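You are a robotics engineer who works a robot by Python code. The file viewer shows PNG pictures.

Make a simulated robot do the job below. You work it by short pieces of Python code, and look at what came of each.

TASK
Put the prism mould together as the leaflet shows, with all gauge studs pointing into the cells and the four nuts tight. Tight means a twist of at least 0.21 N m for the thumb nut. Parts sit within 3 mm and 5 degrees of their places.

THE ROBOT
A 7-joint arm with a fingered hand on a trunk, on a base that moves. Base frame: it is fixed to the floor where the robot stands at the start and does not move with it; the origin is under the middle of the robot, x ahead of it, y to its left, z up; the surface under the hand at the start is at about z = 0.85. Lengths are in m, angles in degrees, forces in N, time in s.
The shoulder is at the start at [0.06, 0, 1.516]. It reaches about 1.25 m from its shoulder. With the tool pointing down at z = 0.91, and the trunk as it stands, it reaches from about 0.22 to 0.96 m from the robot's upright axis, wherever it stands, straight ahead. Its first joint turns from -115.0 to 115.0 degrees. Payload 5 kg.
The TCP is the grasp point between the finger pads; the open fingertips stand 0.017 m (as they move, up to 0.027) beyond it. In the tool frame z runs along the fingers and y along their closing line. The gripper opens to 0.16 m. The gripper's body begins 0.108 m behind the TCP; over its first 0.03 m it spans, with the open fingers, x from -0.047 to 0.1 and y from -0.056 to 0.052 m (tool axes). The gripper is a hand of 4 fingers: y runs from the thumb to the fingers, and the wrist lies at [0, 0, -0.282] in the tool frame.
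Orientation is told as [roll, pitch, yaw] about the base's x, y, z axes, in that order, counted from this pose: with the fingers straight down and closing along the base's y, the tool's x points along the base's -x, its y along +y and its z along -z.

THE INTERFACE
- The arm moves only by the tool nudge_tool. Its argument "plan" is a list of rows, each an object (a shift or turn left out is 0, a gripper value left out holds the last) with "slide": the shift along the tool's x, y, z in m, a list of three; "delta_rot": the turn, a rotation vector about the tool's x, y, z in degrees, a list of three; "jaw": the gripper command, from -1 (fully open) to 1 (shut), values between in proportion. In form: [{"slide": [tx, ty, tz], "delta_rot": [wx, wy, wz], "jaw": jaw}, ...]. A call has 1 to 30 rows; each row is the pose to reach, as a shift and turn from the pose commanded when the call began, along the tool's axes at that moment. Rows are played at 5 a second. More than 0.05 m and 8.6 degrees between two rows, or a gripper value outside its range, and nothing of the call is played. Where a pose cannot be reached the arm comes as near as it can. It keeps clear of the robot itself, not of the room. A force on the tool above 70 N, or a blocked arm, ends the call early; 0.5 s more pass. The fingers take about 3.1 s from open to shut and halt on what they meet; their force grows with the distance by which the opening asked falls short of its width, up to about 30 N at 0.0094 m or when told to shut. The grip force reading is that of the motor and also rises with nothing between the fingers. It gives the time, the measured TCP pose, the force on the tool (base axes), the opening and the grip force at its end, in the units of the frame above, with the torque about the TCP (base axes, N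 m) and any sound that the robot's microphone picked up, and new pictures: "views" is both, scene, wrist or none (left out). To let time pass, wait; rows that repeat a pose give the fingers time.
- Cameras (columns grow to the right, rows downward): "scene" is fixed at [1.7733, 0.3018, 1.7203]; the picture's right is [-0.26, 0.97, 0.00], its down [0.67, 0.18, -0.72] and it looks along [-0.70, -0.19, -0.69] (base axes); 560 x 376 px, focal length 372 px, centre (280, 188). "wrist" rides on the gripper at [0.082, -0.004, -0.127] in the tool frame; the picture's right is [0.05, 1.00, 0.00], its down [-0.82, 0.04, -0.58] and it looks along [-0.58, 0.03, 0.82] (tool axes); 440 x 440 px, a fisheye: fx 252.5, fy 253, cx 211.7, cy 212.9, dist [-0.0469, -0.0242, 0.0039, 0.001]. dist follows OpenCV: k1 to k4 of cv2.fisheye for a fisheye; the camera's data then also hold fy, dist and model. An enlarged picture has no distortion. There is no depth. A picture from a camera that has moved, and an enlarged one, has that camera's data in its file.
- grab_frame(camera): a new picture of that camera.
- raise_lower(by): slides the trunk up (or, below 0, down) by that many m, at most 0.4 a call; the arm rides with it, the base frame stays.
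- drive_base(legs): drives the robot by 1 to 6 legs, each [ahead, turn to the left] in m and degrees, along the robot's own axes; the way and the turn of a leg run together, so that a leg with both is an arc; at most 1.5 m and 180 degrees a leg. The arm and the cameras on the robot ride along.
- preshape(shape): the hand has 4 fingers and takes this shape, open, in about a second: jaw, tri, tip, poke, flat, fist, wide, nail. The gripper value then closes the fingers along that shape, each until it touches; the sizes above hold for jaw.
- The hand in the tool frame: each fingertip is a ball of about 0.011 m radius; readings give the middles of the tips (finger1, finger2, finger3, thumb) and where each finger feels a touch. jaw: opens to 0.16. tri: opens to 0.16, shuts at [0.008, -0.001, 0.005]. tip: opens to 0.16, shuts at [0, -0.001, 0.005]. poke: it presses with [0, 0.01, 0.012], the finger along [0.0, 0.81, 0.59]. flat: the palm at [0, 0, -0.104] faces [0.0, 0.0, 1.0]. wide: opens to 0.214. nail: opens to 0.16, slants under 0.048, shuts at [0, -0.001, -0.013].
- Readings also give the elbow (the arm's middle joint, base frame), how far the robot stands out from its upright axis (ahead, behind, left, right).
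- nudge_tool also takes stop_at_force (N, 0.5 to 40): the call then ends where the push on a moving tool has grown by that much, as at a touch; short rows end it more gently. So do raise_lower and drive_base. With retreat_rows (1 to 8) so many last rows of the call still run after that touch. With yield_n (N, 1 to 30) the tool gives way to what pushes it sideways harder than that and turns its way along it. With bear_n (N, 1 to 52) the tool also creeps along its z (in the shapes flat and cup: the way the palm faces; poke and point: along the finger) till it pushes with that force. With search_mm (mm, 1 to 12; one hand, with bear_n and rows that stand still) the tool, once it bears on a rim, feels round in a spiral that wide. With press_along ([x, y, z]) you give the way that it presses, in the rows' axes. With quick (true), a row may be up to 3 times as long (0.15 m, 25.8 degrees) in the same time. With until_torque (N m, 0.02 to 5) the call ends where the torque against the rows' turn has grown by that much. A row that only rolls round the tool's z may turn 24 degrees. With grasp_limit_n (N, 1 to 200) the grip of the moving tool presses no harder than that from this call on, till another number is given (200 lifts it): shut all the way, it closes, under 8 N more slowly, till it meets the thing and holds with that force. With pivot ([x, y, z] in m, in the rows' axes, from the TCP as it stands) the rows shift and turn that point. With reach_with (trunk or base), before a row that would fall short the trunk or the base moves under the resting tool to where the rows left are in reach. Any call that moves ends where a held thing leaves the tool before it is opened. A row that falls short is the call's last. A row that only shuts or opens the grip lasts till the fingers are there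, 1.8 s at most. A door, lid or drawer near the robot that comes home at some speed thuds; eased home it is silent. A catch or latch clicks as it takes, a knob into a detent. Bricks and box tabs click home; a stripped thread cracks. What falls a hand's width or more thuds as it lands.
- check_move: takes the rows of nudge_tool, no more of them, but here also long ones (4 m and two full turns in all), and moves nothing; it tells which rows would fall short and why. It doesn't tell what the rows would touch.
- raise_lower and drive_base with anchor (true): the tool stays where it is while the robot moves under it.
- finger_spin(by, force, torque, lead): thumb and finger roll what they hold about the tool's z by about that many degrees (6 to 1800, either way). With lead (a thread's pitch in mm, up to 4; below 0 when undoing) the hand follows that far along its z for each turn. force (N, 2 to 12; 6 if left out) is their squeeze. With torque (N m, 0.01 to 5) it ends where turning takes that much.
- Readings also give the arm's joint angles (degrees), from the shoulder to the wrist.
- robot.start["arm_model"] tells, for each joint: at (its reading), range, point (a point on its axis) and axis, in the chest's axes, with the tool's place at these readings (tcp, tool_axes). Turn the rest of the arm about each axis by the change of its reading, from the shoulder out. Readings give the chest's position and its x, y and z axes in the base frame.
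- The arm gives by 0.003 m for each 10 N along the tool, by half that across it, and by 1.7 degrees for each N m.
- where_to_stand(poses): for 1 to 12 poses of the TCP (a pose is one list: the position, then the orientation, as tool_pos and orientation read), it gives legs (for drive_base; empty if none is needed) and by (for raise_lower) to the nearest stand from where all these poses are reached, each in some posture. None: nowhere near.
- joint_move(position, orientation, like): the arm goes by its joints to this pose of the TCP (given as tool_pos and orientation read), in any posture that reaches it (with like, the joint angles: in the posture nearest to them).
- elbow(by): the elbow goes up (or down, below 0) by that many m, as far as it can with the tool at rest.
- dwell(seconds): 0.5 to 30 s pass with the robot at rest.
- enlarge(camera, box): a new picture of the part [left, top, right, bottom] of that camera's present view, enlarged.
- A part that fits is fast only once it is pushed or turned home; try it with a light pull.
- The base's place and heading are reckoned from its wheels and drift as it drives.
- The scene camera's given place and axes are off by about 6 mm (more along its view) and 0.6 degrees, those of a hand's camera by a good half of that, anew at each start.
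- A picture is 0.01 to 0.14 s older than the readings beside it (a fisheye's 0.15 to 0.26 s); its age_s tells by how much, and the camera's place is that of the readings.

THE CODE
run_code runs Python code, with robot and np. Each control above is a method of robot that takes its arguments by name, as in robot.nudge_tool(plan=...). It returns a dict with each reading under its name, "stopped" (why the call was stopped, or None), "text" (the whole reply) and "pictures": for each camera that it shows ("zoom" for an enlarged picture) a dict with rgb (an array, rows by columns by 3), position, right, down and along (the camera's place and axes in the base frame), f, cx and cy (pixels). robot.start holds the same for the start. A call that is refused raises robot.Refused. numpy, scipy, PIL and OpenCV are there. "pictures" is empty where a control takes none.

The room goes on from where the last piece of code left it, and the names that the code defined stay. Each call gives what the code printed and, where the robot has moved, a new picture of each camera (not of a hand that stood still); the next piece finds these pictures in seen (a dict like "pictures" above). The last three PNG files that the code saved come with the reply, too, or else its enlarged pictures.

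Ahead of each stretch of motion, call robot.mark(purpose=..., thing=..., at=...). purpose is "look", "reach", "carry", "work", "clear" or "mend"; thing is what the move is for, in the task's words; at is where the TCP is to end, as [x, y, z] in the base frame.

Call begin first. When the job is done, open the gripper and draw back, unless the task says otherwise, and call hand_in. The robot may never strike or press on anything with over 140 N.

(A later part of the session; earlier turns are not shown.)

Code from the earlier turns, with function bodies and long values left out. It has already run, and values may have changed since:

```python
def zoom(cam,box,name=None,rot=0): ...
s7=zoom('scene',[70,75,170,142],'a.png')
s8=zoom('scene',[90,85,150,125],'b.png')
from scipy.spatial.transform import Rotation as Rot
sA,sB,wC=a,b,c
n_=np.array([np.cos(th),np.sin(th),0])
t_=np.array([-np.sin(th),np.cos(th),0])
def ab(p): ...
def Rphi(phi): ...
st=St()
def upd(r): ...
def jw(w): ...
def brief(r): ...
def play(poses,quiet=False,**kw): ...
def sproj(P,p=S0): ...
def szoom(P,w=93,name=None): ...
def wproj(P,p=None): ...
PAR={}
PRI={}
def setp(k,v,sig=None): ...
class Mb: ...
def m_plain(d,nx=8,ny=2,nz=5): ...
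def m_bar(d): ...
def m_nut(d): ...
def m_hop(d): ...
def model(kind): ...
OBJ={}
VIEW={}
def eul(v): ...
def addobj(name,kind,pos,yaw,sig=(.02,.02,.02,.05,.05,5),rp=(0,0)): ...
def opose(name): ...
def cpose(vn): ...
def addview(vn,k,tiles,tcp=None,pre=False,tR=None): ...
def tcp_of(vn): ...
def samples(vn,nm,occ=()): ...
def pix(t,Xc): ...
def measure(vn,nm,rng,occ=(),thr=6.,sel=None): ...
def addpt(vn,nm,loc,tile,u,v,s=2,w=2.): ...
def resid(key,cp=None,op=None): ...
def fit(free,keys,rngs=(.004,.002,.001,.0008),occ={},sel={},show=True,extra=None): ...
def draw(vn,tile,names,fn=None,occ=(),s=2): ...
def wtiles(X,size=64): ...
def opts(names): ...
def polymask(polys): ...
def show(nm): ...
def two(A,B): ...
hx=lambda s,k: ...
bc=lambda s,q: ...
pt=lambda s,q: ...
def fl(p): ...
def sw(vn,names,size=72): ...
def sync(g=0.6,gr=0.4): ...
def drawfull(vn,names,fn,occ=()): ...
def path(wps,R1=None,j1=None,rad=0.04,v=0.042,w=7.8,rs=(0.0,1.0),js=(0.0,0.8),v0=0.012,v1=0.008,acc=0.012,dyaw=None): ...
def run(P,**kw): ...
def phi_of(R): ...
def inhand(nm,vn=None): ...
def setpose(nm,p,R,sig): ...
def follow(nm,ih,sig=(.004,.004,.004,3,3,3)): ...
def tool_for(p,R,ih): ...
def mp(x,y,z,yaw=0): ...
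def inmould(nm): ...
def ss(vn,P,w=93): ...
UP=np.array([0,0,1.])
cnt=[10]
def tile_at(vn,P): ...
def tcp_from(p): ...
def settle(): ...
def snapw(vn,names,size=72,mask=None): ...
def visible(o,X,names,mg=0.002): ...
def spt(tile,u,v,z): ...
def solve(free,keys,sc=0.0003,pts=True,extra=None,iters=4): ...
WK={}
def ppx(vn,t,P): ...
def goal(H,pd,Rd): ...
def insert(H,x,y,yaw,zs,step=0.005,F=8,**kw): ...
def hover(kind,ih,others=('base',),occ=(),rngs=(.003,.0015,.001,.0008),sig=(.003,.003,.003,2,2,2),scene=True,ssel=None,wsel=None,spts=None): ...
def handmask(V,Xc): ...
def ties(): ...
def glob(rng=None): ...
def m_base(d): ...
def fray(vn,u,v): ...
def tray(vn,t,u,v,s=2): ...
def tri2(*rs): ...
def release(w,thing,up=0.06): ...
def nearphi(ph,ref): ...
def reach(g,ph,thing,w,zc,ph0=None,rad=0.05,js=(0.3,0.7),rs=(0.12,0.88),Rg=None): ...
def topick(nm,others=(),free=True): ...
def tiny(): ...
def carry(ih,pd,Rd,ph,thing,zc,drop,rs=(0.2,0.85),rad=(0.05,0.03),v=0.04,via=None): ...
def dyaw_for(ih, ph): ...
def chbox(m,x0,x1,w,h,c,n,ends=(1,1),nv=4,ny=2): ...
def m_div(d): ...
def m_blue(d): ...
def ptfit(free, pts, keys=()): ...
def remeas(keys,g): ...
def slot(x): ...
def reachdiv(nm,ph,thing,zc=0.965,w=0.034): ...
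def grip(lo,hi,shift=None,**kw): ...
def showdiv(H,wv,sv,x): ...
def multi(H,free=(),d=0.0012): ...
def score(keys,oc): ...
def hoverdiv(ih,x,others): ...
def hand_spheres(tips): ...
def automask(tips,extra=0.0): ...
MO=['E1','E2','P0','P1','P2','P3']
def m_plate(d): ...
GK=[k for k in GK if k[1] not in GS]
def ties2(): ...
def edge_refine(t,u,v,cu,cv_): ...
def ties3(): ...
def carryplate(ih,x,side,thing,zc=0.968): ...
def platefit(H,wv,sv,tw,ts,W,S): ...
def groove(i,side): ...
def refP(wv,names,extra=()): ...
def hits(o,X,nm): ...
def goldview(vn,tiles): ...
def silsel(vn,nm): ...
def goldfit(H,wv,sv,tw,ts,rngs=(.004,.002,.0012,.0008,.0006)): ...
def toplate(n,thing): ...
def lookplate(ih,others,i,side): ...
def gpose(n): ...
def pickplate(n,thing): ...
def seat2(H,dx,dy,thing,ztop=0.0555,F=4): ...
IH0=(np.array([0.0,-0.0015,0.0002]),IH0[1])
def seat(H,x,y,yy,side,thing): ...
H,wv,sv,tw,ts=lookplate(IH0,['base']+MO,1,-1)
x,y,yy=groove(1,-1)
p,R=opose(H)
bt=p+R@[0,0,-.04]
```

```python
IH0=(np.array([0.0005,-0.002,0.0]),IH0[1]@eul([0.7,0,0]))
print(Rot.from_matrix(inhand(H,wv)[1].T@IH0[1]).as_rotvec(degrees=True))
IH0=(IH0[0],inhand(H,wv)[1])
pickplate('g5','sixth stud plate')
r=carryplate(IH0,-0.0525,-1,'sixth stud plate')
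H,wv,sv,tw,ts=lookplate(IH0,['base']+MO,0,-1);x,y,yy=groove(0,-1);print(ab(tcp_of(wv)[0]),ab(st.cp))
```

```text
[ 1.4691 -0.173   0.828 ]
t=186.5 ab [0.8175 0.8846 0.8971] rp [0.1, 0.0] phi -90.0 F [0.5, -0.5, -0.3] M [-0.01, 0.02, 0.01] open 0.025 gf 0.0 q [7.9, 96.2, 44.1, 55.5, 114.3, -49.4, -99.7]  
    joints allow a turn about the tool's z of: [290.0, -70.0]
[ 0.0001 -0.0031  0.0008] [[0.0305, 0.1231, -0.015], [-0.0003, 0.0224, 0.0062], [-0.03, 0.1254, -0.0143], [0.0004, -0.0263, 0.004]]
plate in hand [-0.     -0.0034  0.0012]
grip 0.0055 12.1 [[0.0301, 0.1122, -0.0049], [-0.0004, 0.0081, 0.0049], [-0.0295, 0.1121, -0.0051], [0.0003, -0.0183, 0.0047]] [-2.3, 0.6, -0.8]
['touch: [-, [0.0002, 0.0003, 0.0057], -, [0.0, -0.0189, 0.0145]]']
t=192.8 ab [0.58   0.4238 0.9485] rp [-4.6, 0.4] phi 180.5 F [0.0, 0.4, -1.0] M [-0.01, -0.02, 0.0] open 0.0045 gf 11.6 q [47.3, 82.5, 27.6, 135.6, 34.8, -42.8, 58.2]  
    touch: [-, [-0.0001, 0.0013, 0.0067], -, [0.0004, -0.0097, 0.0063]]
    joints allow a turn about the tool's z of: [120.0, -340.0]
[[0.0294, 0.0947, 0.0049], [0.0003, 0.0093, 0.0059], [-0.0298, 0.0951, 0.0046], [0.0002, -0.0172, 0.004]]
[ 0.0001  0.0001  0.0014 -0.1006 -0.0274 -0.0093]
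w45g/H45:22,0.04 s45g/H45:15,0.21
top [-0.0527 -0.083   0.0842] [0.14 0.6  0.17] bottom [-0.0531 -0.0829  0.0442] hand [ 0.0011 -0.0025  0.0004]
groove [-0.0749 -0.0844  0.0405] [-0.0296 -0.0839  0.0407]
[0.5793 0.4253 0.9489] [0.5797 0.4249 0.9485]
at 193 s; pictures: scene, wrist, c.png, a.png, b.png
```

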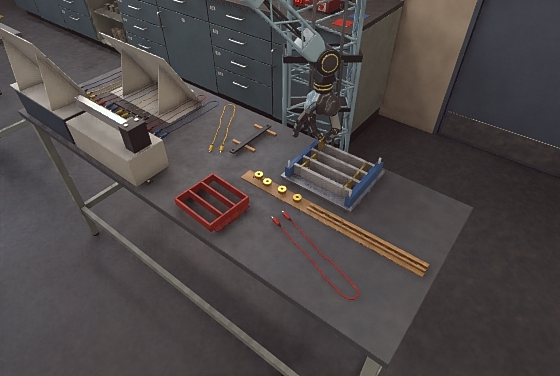

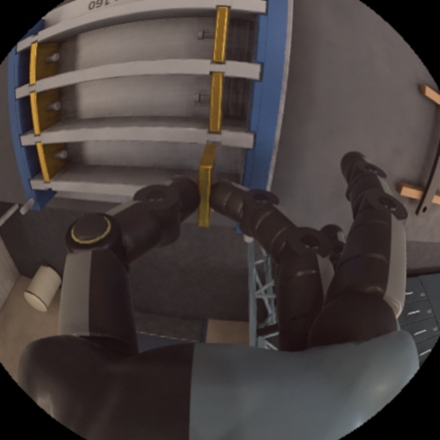

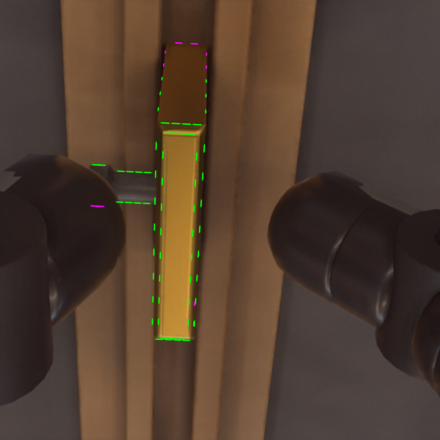

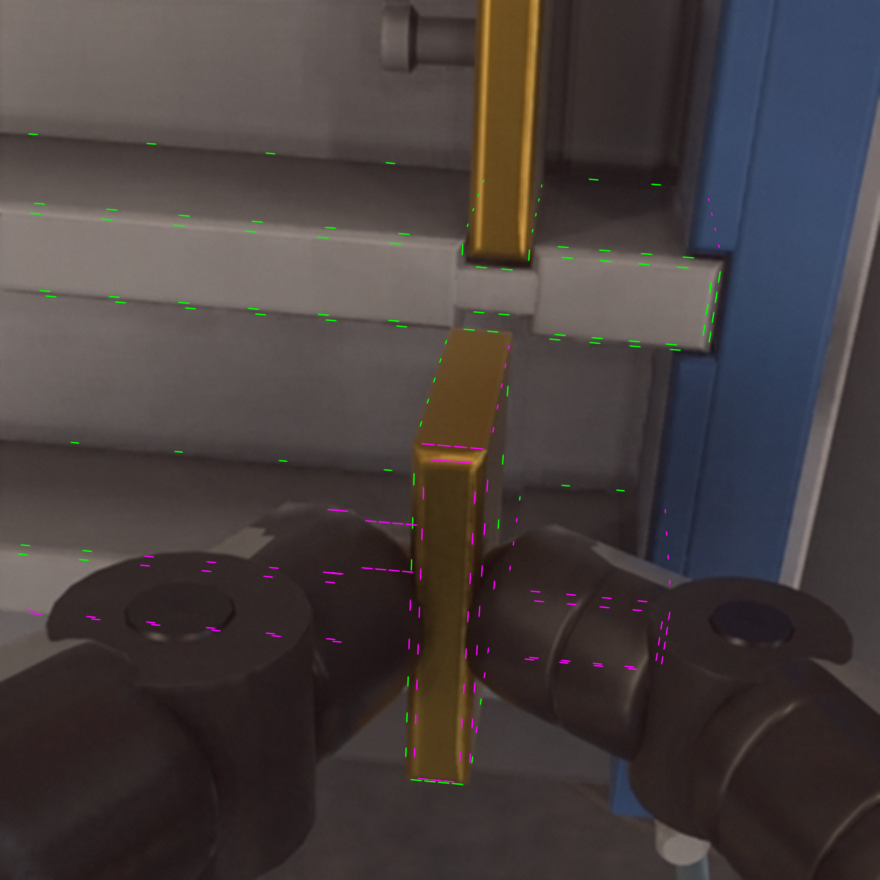

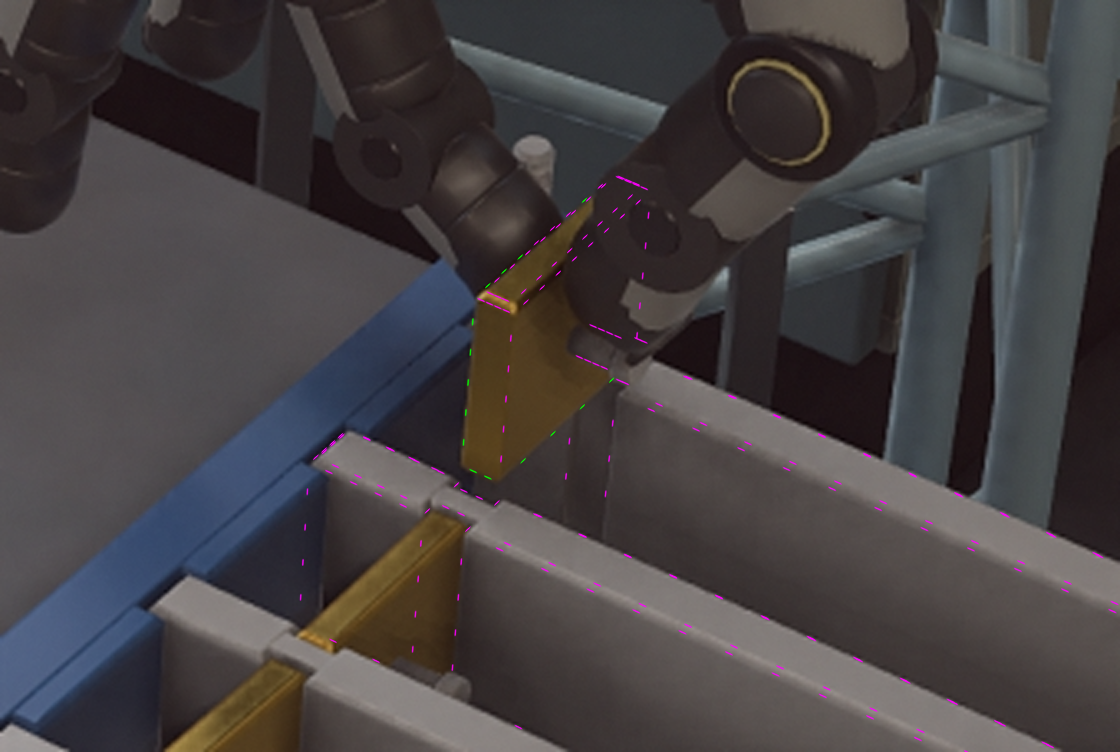

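```python
p,R=opose(H);bt=p+R@[0,0,-.04];PAR[H][4]=0.2;PAR[H][:3]=bt-opose(H)[1]@[0,0,-.04]
ok=seat(H,x-0.0005,y+0.0002,yy*0.7,-1,'sixth stud plate')
```

```text
t=195.2 ab [0.5807 0.4223 0.9207] rp [-4.5, 0.4] phi 180.5 F [-0.5, 0.0, -1.4] M [-0.04, -0.02, 0.01] open 0.0051 gf 12.3 q [47.1, 85.5, 26.4, 132.8, 33.2, -42.8, 58.1]  
    touch: [-, [-0.0005, 0.0015, 0.0066], -, [-0.0001, -0.0072, 0.0043]]
    joints allow a turn about the tool's z of: [110.0, -320.0]
part top now at 0.05742231634385364
t=196.7 ab [0.5808 0.4223 0.9207] rp [-4.5, 0.4] phi 180.5 F [0.2, 0.1, 0.6] M [-0.04, -0.03, -0.01] open 0.0174 gf 0.1 q [47.2, 85.5, 26.4, 132.8, 33.1, -42.8, 58.1]  
    mean force: [-0.07, -0.11, -0.43]
    touch: [-, [0.0001, 0.0227, 0.0148], -, -]
    joints allow a turn about the tool's z of: [110.0, -320.0]
at 197 s; pictures: scene, wrist, b.png
```

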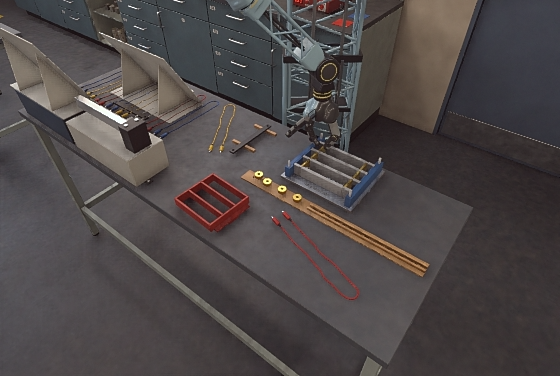

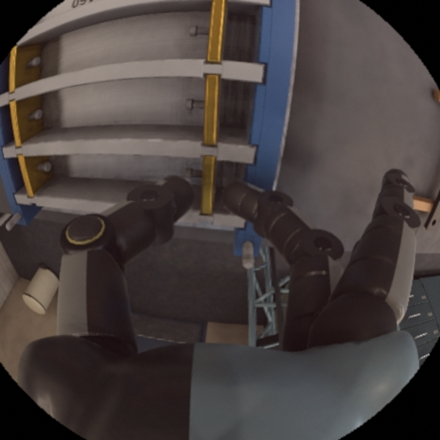

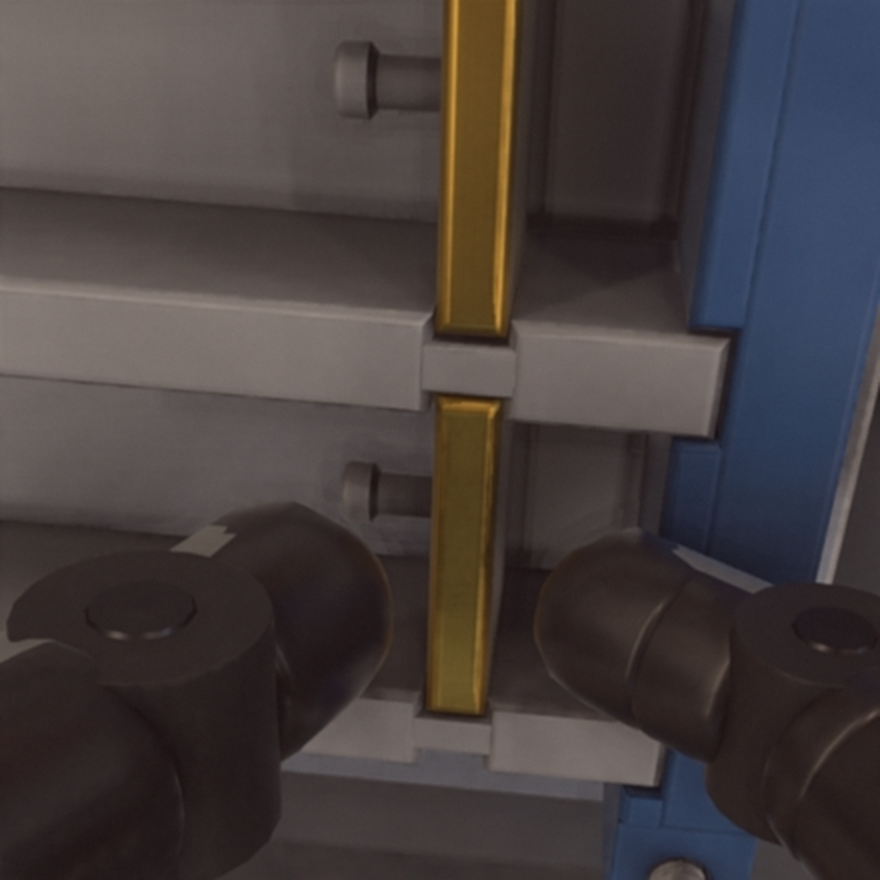

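```python
show('bar1');print(PAR['d_bar'])
p,R=opose('bar1');ph=PAR['bar1'][5]+22.5-180;Rg=Rphi(ph)@eul([-2.5,0,0]);g=p+UP*0.0012+Rphi(ph)[:,1]*0.0015
robot.mark(purpose='reach',thing='first clamp bar',at=fl(g))
P=path([np.r_[st.cp[:2],0.962],np.r_[g[:2],0.94],g],Rg,jw(0.038),rad=[0.025,0.04],dyaw=ph-st.phi,js=(0.2,0.6),rs=(0.1,0.8),v0=0.008,v1=0.005)
r=run(P);st.phi=ph;settle();sync(0.5,0.3);print(r['fingertips'])
ih=topick('bar1');drawfull(st.pk[0],['bar1'],'a.png')
```

```text
bar1 ab [0.6533 0.1508 0.8708] rp [ 0.01 -0.02] phi -0.60
[0.112  0.0099 0.0075 0.1    0.0046]
t=199.5 ab [0.6542 0.1464 0.8715] rp [2.3, 0.0] phi 179.4 F [-0.1, 0.3, 0.1] M [0.01, -0.02, 0.02] open 0.0363 gf 0.0 q [64.3, 80.9, 7.7, 123.1, 22.1, -26.7, 46.5]  
    joints allow a turn about the tool's z of: [130.0, -280.0]
[[0.0294, 0.124, -0.0153], [0.0, 0.0293, 0.0072], [-0.0296, 0.1228, -0.0138], [0.0002, -0.0311, 0.0043]]
w46/bar1:64,0.25
e [-0.0015  0.0008  0.0003 -0.0663 -0.1367  0.057 ] in hand [ 0.001  -0.0024  0.0014] [   0.25    3.64 -179.74]
at 200 s; pictures: scene, wrist, a.png
```

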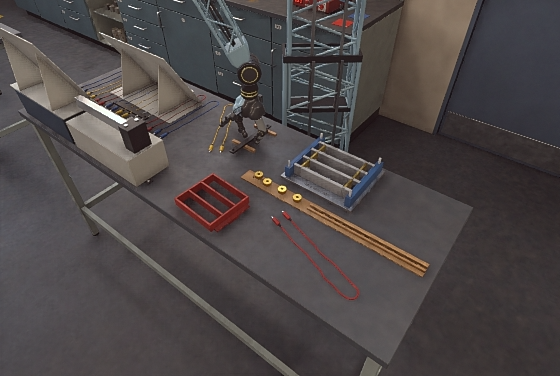

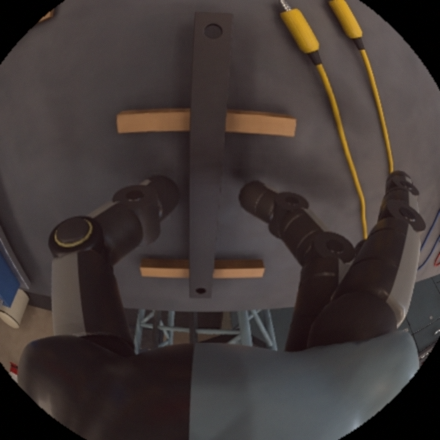

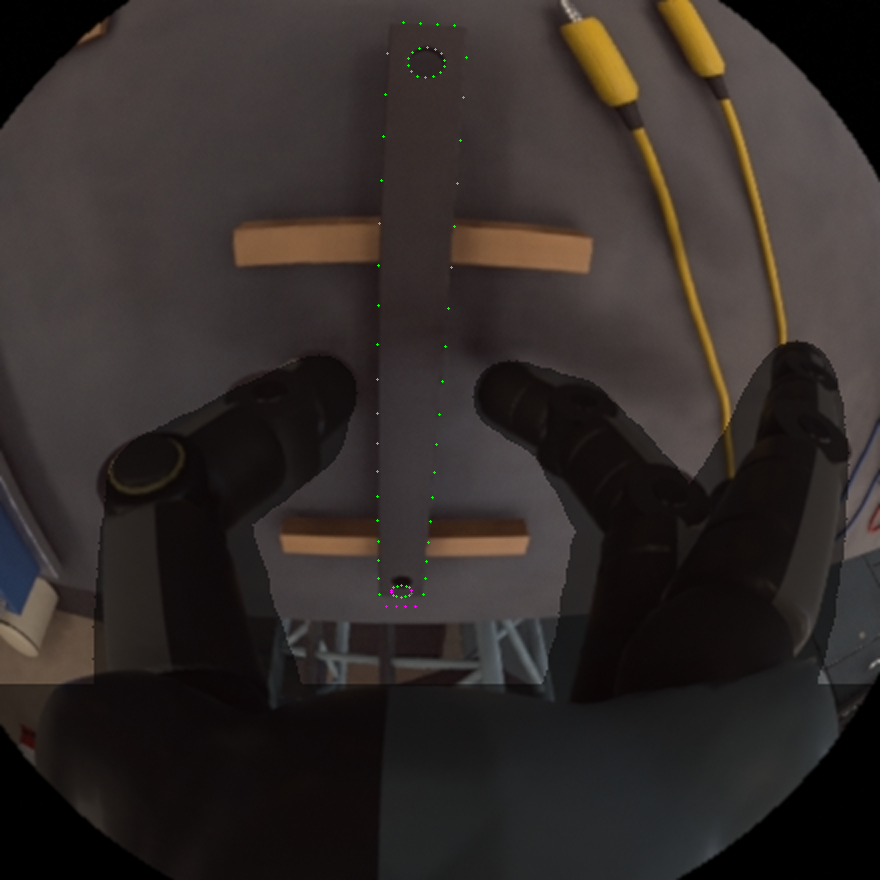

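```python
wv=st.pk[0];ta=zoom('wrist',[183,5,243,65]);tb=zoom('wrist',[171,255,231,315])
draw(wv,ta,['bar1'],'a.png');draw(wv,tb,['bar1'],'b.png');ss('sb1',opose('bar1')[0]);draw('sb1',VIEW['sb1']['tiles'][0],['bar1'],'c.png');print(PAR['e_'+wv],ab(st.p),ab(st.cp))
```

```text
[-0.0015  0.0008  0.0003 -0.0663 -0.1367  0.057 ] [0.6539 0.1483 0.872 ] [0.6536 0.1488 0.872 ]
at 200 s; pictures: a.png, b.png, c.png
```

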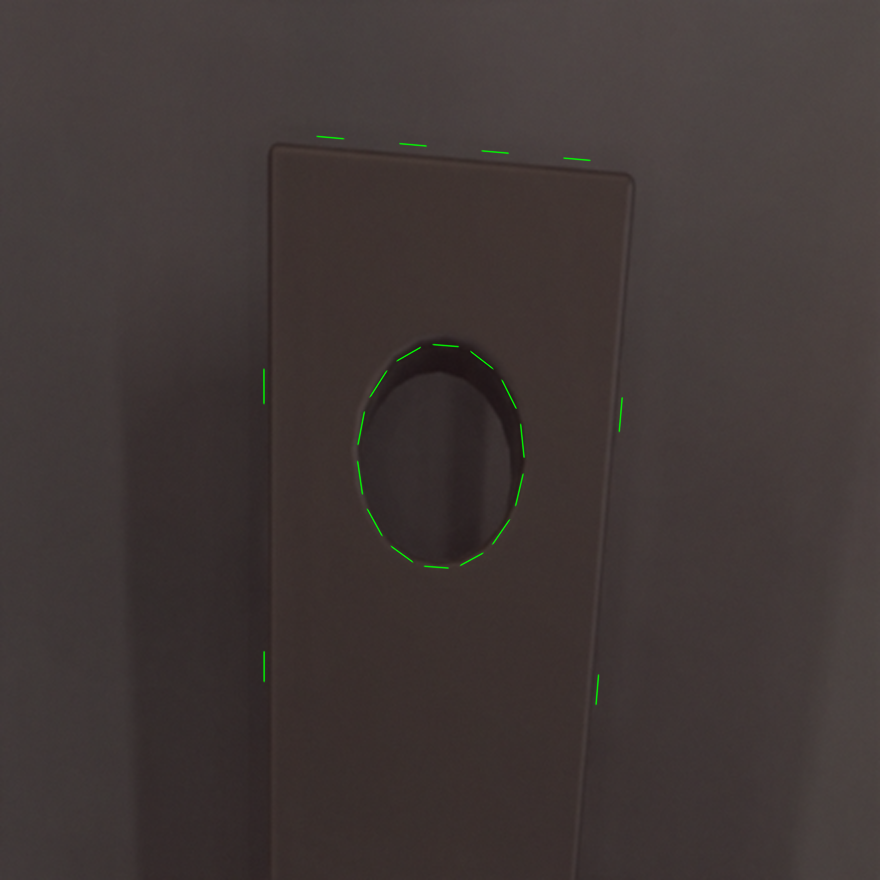

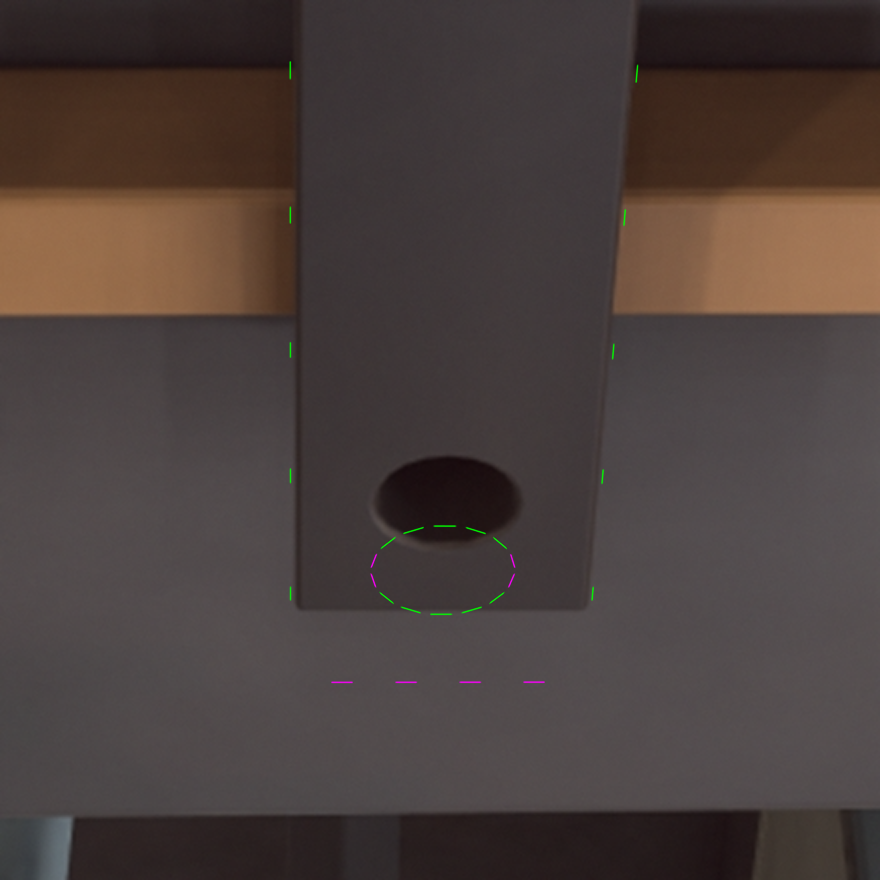

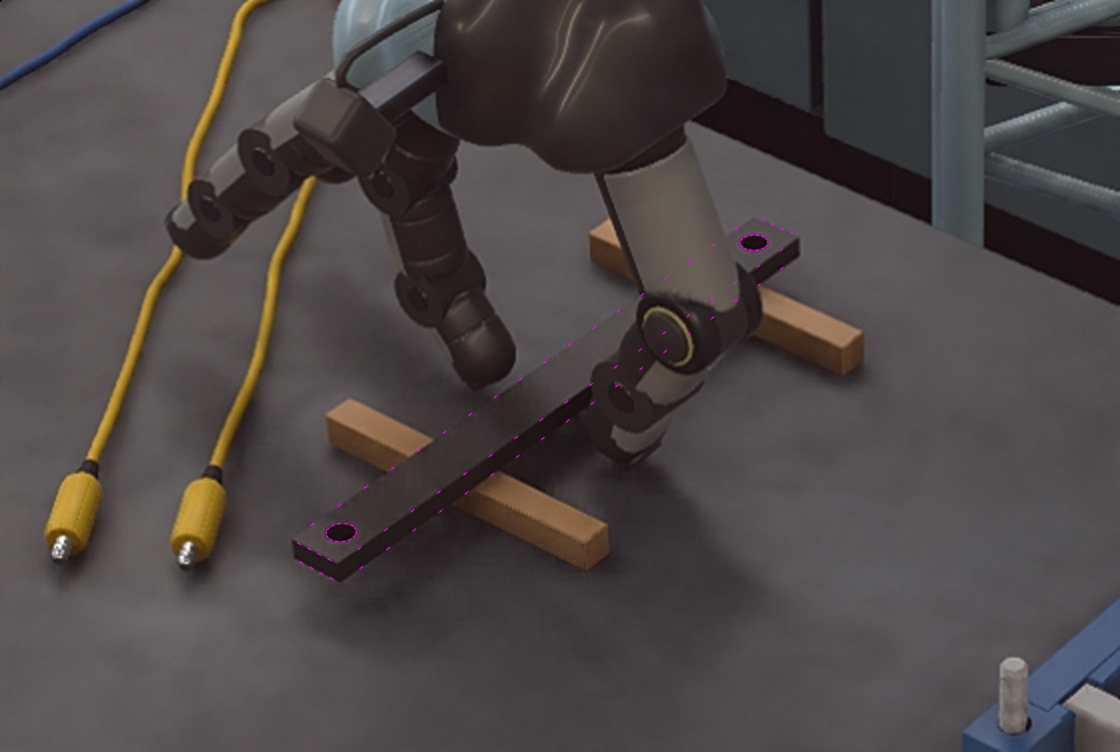

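```python
tS=VIEW['sb1']['tiles'][0]
tz=zoom('wrist',[45,170,165,270],'a.png')
OBJ['T']='bar';setpose('T',*opose('bar1'),(.005,.005,.006,.3,2,2))
ptfit(['T'],[(wv,'T',(0.1,0,0),ta,440,453),(wv,'T',(-0.1,0,0),tb,446,503),(wv,'T',(0.112,.01,0),ta,270,141),(wv,'T',(0.112,-.01,0),ta,637,174),(wv,'T',(-0.112,.01,0),tb,294,611),(wv,'T',(-0.112,-.01,0),tb,589,610)] if False else
 [(wv,'T',(0.1,0,0),ta,440,453),(wv,'T',(-0.1,0,0),tb,446,503),(wv,'T',(0.112,.01,0),ta,270,141),(wv,'T',(0.112,-.01,0),ta,637,174),(wv,'T',(-0.112,.01,0),tb,294,611),(wv,'T',(-0.112,-.01,0),tb,589,610)])
show('T');print(inhand('T',wv)[0])
tp_,tR_=tcp_of(wv)
for nm,a,xx,b in [('th mid',(146,465),0.0152,(667,335)),('th dist',(268,391),0.014,(620,397))]:
    o,d=fray(wv,a[0]/2,a[1]/2);o=tR_.T@(o-tp_);d=tR_.T@d;X=o+d*(xx-o[0])/d[0];print(nm,X,ppx('sb1',tS,tp_+tR_@X),b)
print(robot.grab_frame(camera='wrist')['pictures']['wrist']['position'],VIEW[wv]['p'],ta['position'],st.r['text'])
```

```text
pt res mm [0.11 0.18 0.07 0.05 0.06 0.13]
T ab [0.6541 0.1506 0.8659] rp [0.05 0.03] phi -0.59
[ 0.0018 -0.0024  0.0063]
th mid [ 0.0152 -0.0621 -0.0537] [667.6159 335.7905] (667, 335)
th dist [ 0.014  -0.0406 -0.0186] [618.2837 397.7807] (620, 397)
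[ 0.7399 -0.1369  0.9988] [ 0.7399 -0.1369  0.9988] [ 0.7399 -0.1369  0.9988] clock: 199.5
tool_pos: [0.6604, -0.1151, 0.8715]
orientation: [2.3, 0.0, 156.9]
wrist_force: [-0.1, 0.3, 0.1]
moment: [0.01, -0.02, 0.02]
opening: 0.0363
gripper_force: 0.0
shape: tip
fingertips: [[0.0294, 0.124, -0.0153], [0.0, 0.0293, 0.0072], [-0.0296, 0.1228, -0.0138], [0.0002, -0.0311, 0.0043]]
joint angles: [64.3, 80.9, 7.7, 123.1, 22.1, -26.7, 46.5]
elbow: [0.7262, -0.2486, 1.5901]
joints allow a turn about the tool's z of: [130.0, -280.0]
trunk travel left (down, up): [-0.904, 0.086]
robot x, y, heading: [0.327, 0.0978, 16.7]
stands out: [0.361, 0.31, 0.35, 0.542]
chest position: [0.3265, 0.0981, 1.5524]
chest axes: [[0.9581, 0.2863, -0.0001], [-0.2863, 0.9581, 0.0003], [0.0001, -0.0002, 1.0]]
at 200 s; pictures: a.png
```

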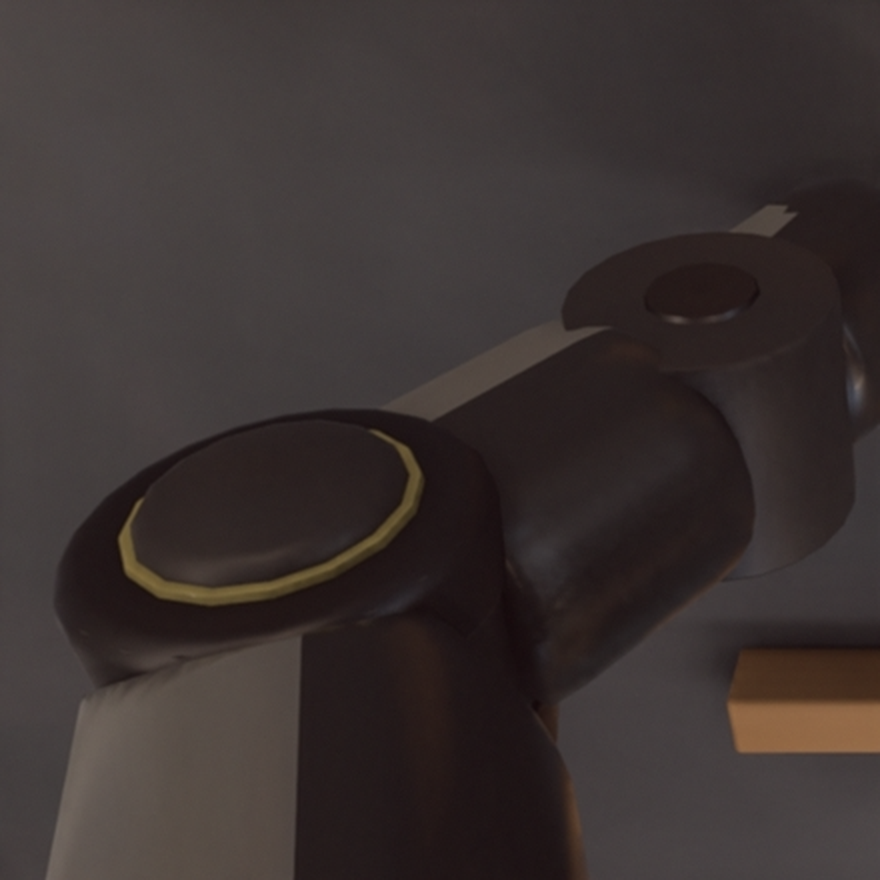

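```python
r=robot.dwell(seconds=0.5);upd(r);settle();print(ab(st.p),r['clock'])
tb2=zoom('wrist',[171,255,231,315]);print(tb2['age_s'],tb['age_s'],np.abs(tb2['rgb'].astype(int)-tb['rgb']).mean())
cnt[0]+=1;wv='w%d'%cnt[0];sw(wv,['bar1']);draw(wv,tb2,['bar1'],'b.png',s=1);
for k in [('w2','bar1'),('w3','bar1'),('w11','bar1'),('s0','bar1'),('w0','bar1')]: print(k,np.median(np.abs(resid(k))),k in GK)
print(PRI['bar1'],PAR['cam_w'],PAR['e_'+st.pk[0]])
```

```text
[0.6534 0.1485 0.8733] 200.0
0.197 0.186 9.865514807162535
('w2', 'bar1') 8.392976127995222e-05 True
('w3', 'bar1') 3.5632278536659734e-05 True
('w11', 'bar1') 7.139804417638507e-05 True
('s0', 'bar1') 4.8765569525668906e-05 True
('w0', 'bar1') 0.00011184922216375508 True
(array([  0.666 ,  -0.1107,   0.876 ,   0.    ,   0.    , -23.2592]), array([0.02, 0.02, 0.02, 0.05, 0.05, 5.  ])) [ 0.0025  0.0008 -0.0044 -0.0026 -0.3063 -0.0127] [-0.0015  0.0008  0.0003 -0.0663 -0.1367  0.057 ]
at 200 s; pictures: scene, wrist, b.png
```

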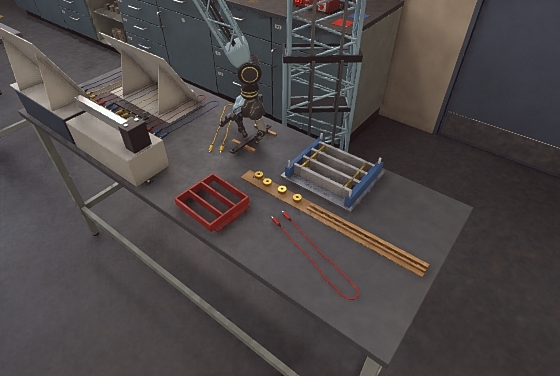

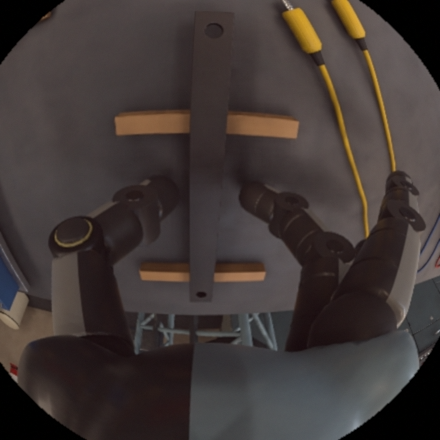

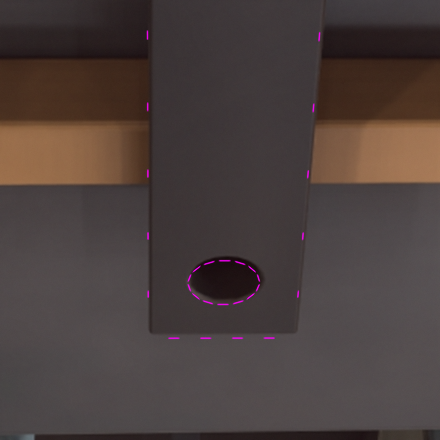

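```python
PRI['e_'+wv][1][:]=[.002,.002,.002,.2,.2,.4]
fit(['e_'+wv],[(wv,'bar1')],(.002,.001,.0007));ih=inhand('bar1',wv);print(ih[0],PAR['e_'+wv]);sync(0.3,0.3)
dz_=float(np.clip(ih[0][2]-0.001,-0.001,0.0012))
grip(0.012,0.024,[0,0,dz_],grasp_limit_n=24);print([l for l in st.r['text'].split('\n') if l.startswith('touch')])
ih=(ih[0]-[0,0,dz_],ih[1])
def carry2(ih,pd,Rd,ph,thing,zc,drop,rs=(0.2,0.85),rad=(0.04,0.02),v=0.035,via=None,v0=0.005):
    tp,tR=tool_for(pd,Rd,ih);robot.mark(purpose='carry',thing=thing,at=fl(tp-UP*drop))
    assert abs((phi_of(tR)-ph+180)%360-180)<20,phi_of(tR)
    P=path([np.r_[st.cp[:2],zc],*(via or []),np.r_[tp[:2],zc],tp],tR,rs=rs,dyaw=ph-st.phi,rad=list(rad),v=v,v0=v0,v1=0.003,acc=0.008)
    r=run(P+[P[-1]]*2);st.phi=ph;settle();sync(0.5,0.3);print(r['fingertips']);return r
PH=PAR['d_base'][6]
r=carry2(ih,*mp(0,-0.118,PH+0.008+0.006,dyaw_for(ih,-180)),-180,'first clamp bar',0.958,0.02)
WK[('s%d'%(cnt[0]+1),'H%d'%(cnt[0]+1))]=0.3
H,wv,sv=hover('bar',ih,['base','E1','E2','P1','P2','P3','n1','n2'],occ=['P0'],rngs=(.004,.002,.001,.0007),spts=[mp(-.06,-0.118,0.07)[0],mp(.06,-0.118,0.07)[0]])
draw(wv,tile_at(wv,mp(0.1,-0.118,0.07)[0]),[H,'base'],'a.png',occ=[H]);draw(wv,tile_at(wv,mp(-0.1,-0.118,0.07)[0]),[H,'base'],'b.png',occ=[H]);draw(sv,VIEW[sv]['tiles'][1],[H,'base'],'c.png',occ=[H,'E1']);
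```

```text
w47/bar1:72,0.10
[ 0.0015 -0.0019  0.002 ] [-0.0013  0.001  -0.0004 -0.017  -0.0359  0.0554]
grip 0.0141 23.8 [[0.0297, 0.1109, -0.0037], [0.0005, 0.0161, 0.0058], [-0.0302, 0.109, -0.0021], [-0.0004, -0.0206, 0.0044]] [-0.8, 0.9, 1.1]
['touch: [-, [0.0002, 0.0082, 0.006], -, [0.0002, -0.0114, 0.0037]]']
t=205.0 ab [0.6317 0.3917 0.9409] rp [2.6, 0.1] phi 179.9 F [-0.7, -0.7, -2.8] M [-0.01, 0.03, -0.02] open 0.0141 gf 23.6 q [39.8, 77.3, 21.2, 129.7, 44.3, -34.4, 55.4]  
    mean force: [-0.37, -0.07, -2.46]
    touch: [-, [-0.0004, 0.0087, 0.006], -, [-0.0003, -0.0119, 0.0038]]
    joints allow a turn about the tool's z of: [160.0, -360.0]
[[0.0303, 0.0953, 0.004], [0.0005, 0.0161, 0.0058], [-0.0303, 0.0948, 0.0042], [-0.0004, -0.0206, 0.0044]]
w48/H48:85,0.07 w48/base:28,0.06 w48/E1:0,-1.00 w48/E2:81,0.12 w48/P1:97,0.16 w48/P2:132,0.11 w48/P3:125,0.14 w48/n1:0,-1.00 w48/n2:0,-1.00 s48/H48:50,0.13
H48 mould [-0.0009 -0.1174  0.0771] [ 1.11  0.24 -0.2 ] hand [ 0.0015 -0.0006  0.    ] e [-0.0006  0.0006  0.0004 -0.0643  0.054  -0.0326]
at 205 s; pictures: scene, wrist, a.png, b.png, c.png
```

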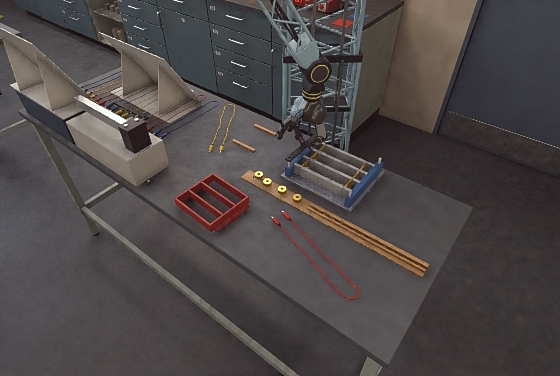

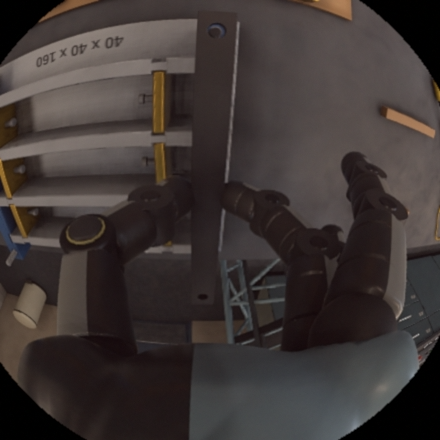

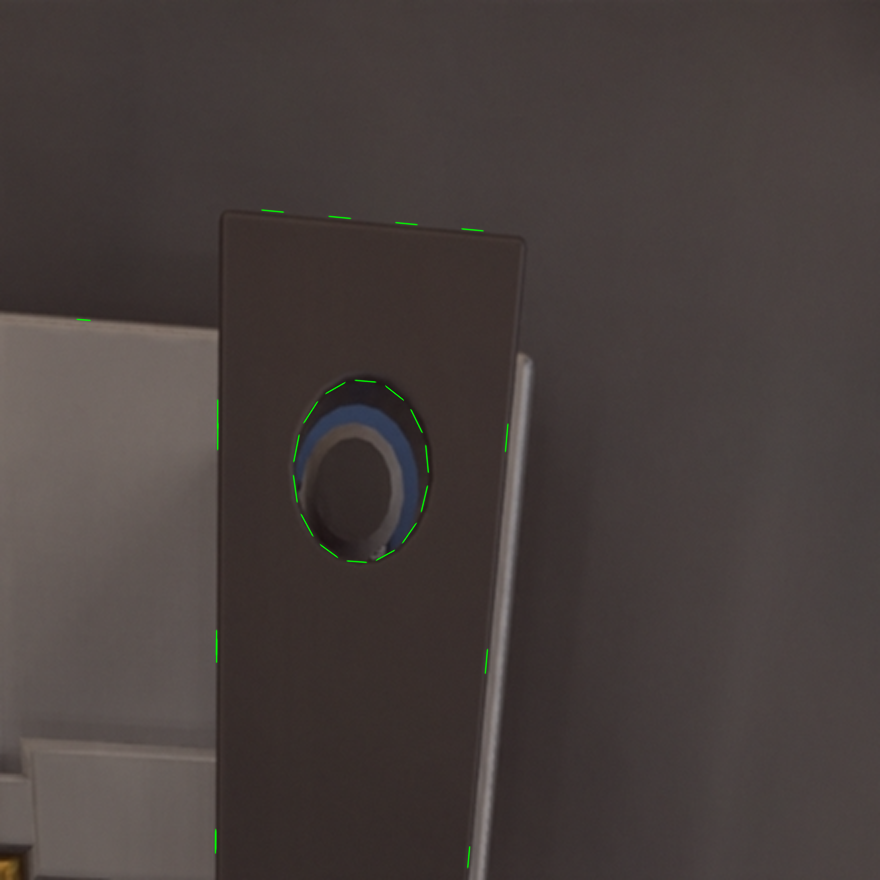

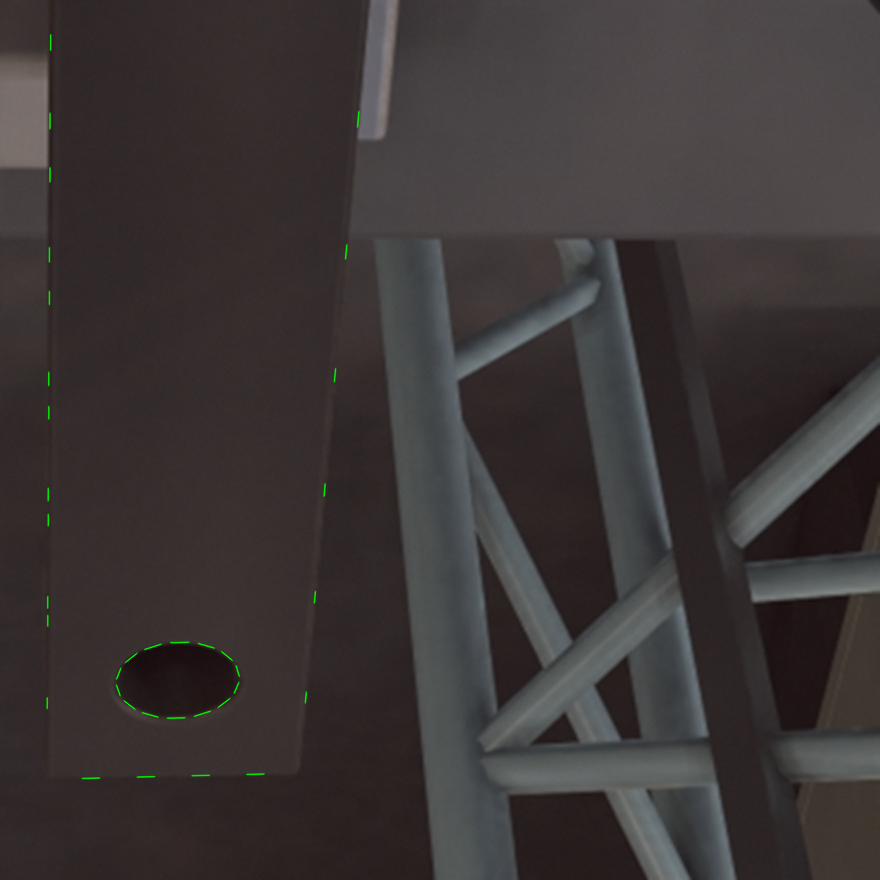

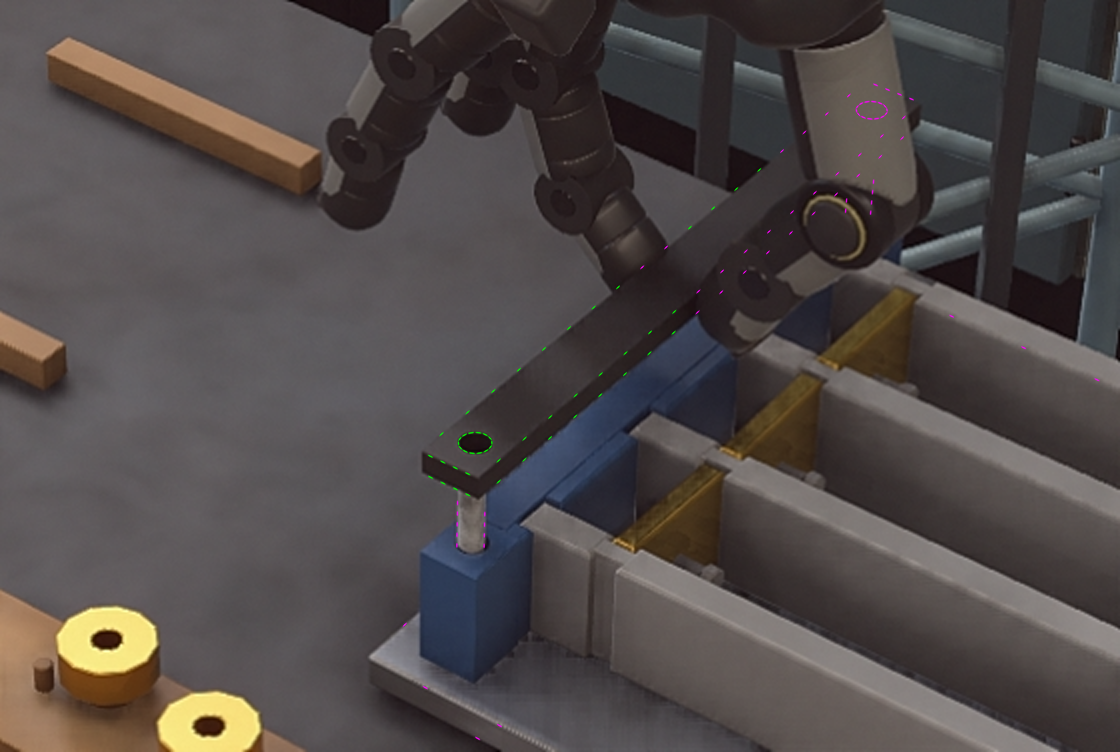

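```python
r=insert(H,0,-0.1181,0,[0.0755,0.074,0.072,0.0565],step=0.004,F=5)
if not r['stopped']:
    r=release(0.028,'first clamp bar');brief(r)
ts=szoom(mp(0.05,-0.118,0.05)[0],93,'c.png')
```

```text
t=206.9 ab [0.6329 0.3901 0.9224] rp [3.6, 0.4] phi 180.3 F [-0.7, 0.9, -3.8] M [0.03, 0.02, 0.0] open 0.0141 gf 24.0 q [38.6, 79.4, 20.3, 127.7, 44.4, -34.9, 55.2]  
    touch: [-, [-0.0004, 0.0072, 0.006], -, [-0.0003, -0.0113, 0.0043]]
    joints allow a turn about the tool's z of: [160.0, -350.0]
part top now at 0.056119437983641385
t=208.4 ab [0.633  0.39   0.9222] rp [3.6, 0.4] phi 180.4 F [0.5, -0.7, -0.2] M [-0.02, 0.01, -0.01] open 0.0279 gf 0.1 q [39.5, 79.8, 21.0, 127.6, 44.9, -35.7, 54.0]  
    mean force: [0.04, 0.19, -0.79]
    joints allow a turn about the tool's z of: [160.0, -350.0]
at 208 s; pictures: scene, wrist, c.png
```

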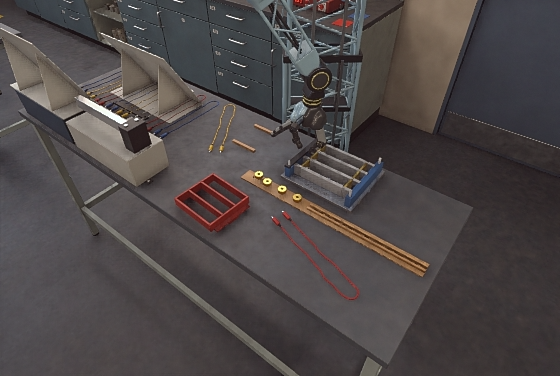

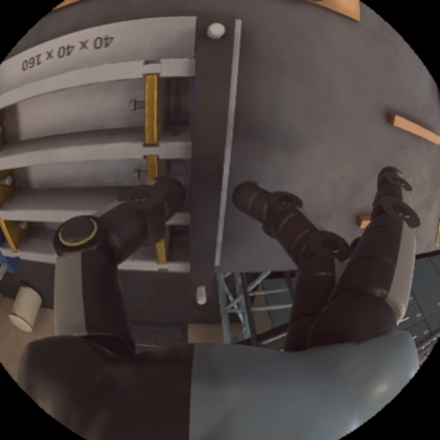

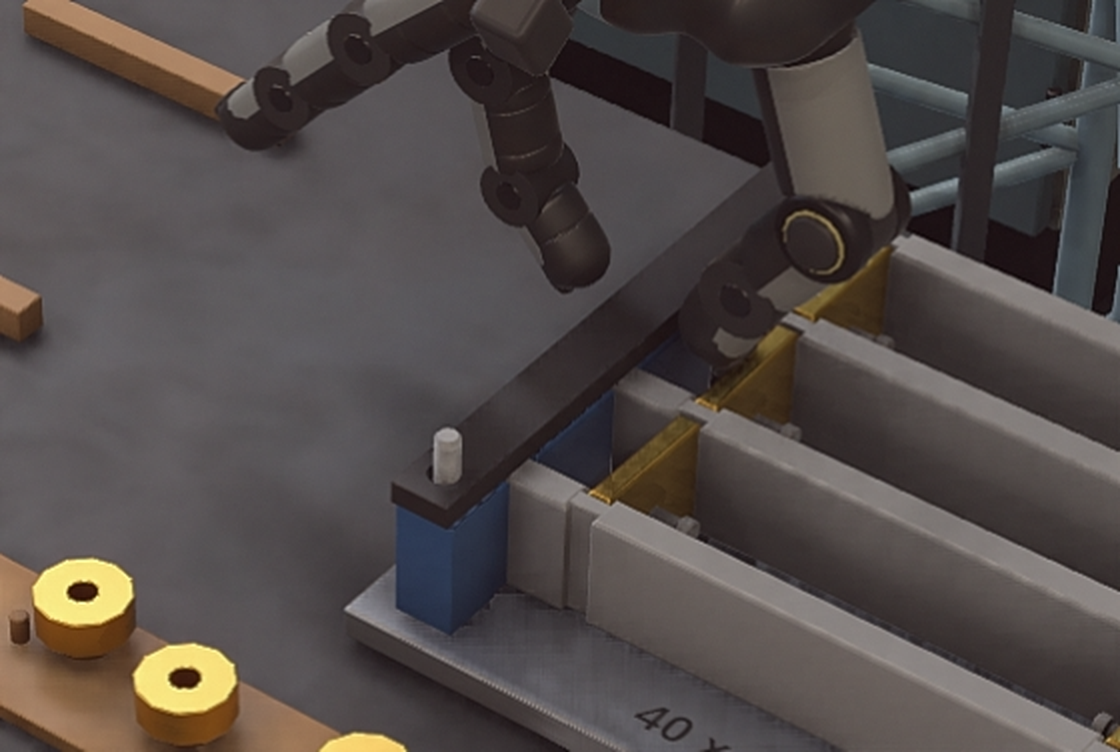

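```python
settle();addobj('K1','bar',mp(0,-0.118,0.048)[0],PAR['base'][5],sig=(.002,.002,.003,1,1,1))
cnt[0]+=1;wv='w%d'%cnt[0];sv='s%d'%cnt[0];sw(wv,['K1','base','P2','P3','P1','E2']);addview(sv,'s',[ts]);VIEW[sv]['hand']=(st.p.copy(),st.R.copy(),st.r['fingertips'])
ks=[(wv,n) for n in ['K1','base','P1','P2','P3','E2']]+[(sv,'K1')];oc={n:[x for x in MO+['K1'] if x!=n] for n in MO+['base']}
fit(['e_'+wv,'K1'],ks,(.003,.0015,.001,.0007),occ=oc);print(inmould('K1'),PAR['e_'+wv])
draw(sv,ts,['K1','E1'],'c.png',occ=['K1','E1'])
zt=PAR['base'][2]-PAR['d_base'][2];print('table',zt)
addobj('bar2','bar',*two(spt(s8,494,317,zt+.008),spt(s8,1027,597,zt+.008)),sig=(.005,.005,.0003,.05,.05,2))
fit(['bar2'],[('s0','bar2')],(.0015,.001,.0007));show('bar2')
draw('s0',s8,['bar2'],'b.png')
print('plug tails',[ab(spt(s8,*q,zt+0.008)).round(4) for q in [(555,400),(641,465),(746,522),(833,594)]])
print('plug bodies',[ab(spt(s8,*q,zt+0.008)).round(4) for q in [(520,418),(605,486),(710,543),(795,612),(395,470),(480,530),(585,590)]])
f1=ab(spt(sB,622,705,zt+.002));f0=ab(spt(sB,221,492,zt+.002));print('foot',f0,f1,ab(spt(sB,852,572,zt+.002)),ab(spt(sB,307,523,zt+.002)),ab(spt(sB,551,650,zt+.002)))
def onb2(t,u,v,b):
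    o,d=tray('s0',t,u,v);return ab(o+d*(b-o@t_)/(d@t_))
def ona2(t,u,v,a):
    o,d=tray('s0',t,u,v);return ab(o+d*(a-o@n_)/(d@n_))
print('leaflet top',onb2(sB,583,267,f1[1]),onb2(sB,146,85,f0[1]))
print('beam',[ona2(s7,*q,aa) for q,aa in [((115,225),1.005),((50,255),1.03),((640,515),1.005)]])
print('card2 bottom corner',[ (z,ab(spt(s7,305,318,z))) for z in (0.96,0.98,1.0)])
```

```text
w49/K1:88,0.07 w49/base:60,0.13 w49/P1:72,0.16 w49/P2:111,0.11 w49/P3:115,0.14 w49/E2:45,0.09 s49/K1:54,0.14
(array([ 0.0002, -0.1185,  0.0488]), array([ 0.4025,  0.1693, -0.1277])) [-0.0015  0.0004  0.001   0.0087  0.0538  0.0079]
table 0.8511116970366368
s0/bar2:91,0.08
bar2 ab [ 0.8035 -0.4121  0.8591] rp [ 0. -0.] phi 90.48
plug tails [array([ 0.8174, -0.469 ,  0.8591]), array([ 0.8223, -0.4288,  0.8591]), array([ 0.8224, -0.3889,  0.8591]), array([ 0.8287, -0.348 ,  0.8591])]
plug bodies [array([ 0.8272, -0.4687,  0.8591]), array([ 0.8329, -0.4277,  0.8591]), array([ 0.8328, -0.388 ,  0.8591]), array([ 0.8385, -0.3487,  0.8591]), array([ 0.8584, -0.4723,  0.8591]), array([ 0.8616, -0.4345,  0.8591]), array([ 0.862 , -0.3941,  0.8591])]
foot [ 0.7637 -0.6209  0.8531] [ 0.7669 -0.2023  0.8531] [ 0.5743 -0.2034  0.8531] [ 0.7529 -0.539   0.8531] [ 0.7537 -0.2853  0.8531]
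leaflet top [ 0.7245 -0.2023  1.1143] [ 0.7218 -0.6209  1.1144]
beam [array([ 1.005 , -0.3475,  1.0409]), array([ 1.03  , -0.3416,  1.0436]), array([ 1.005 , -0.0686,  1.0426])]
card2 bottom corner [(0.96, array([ 0.9395, -0.3909,  0.96  ])), (0.98, array([ 0.9545, -0.3555,  0.98  ])), (1.0, array([ 0.9696, -0.3201,  1.    ]))]
at 208 s; pictures: c.png, b.png
```

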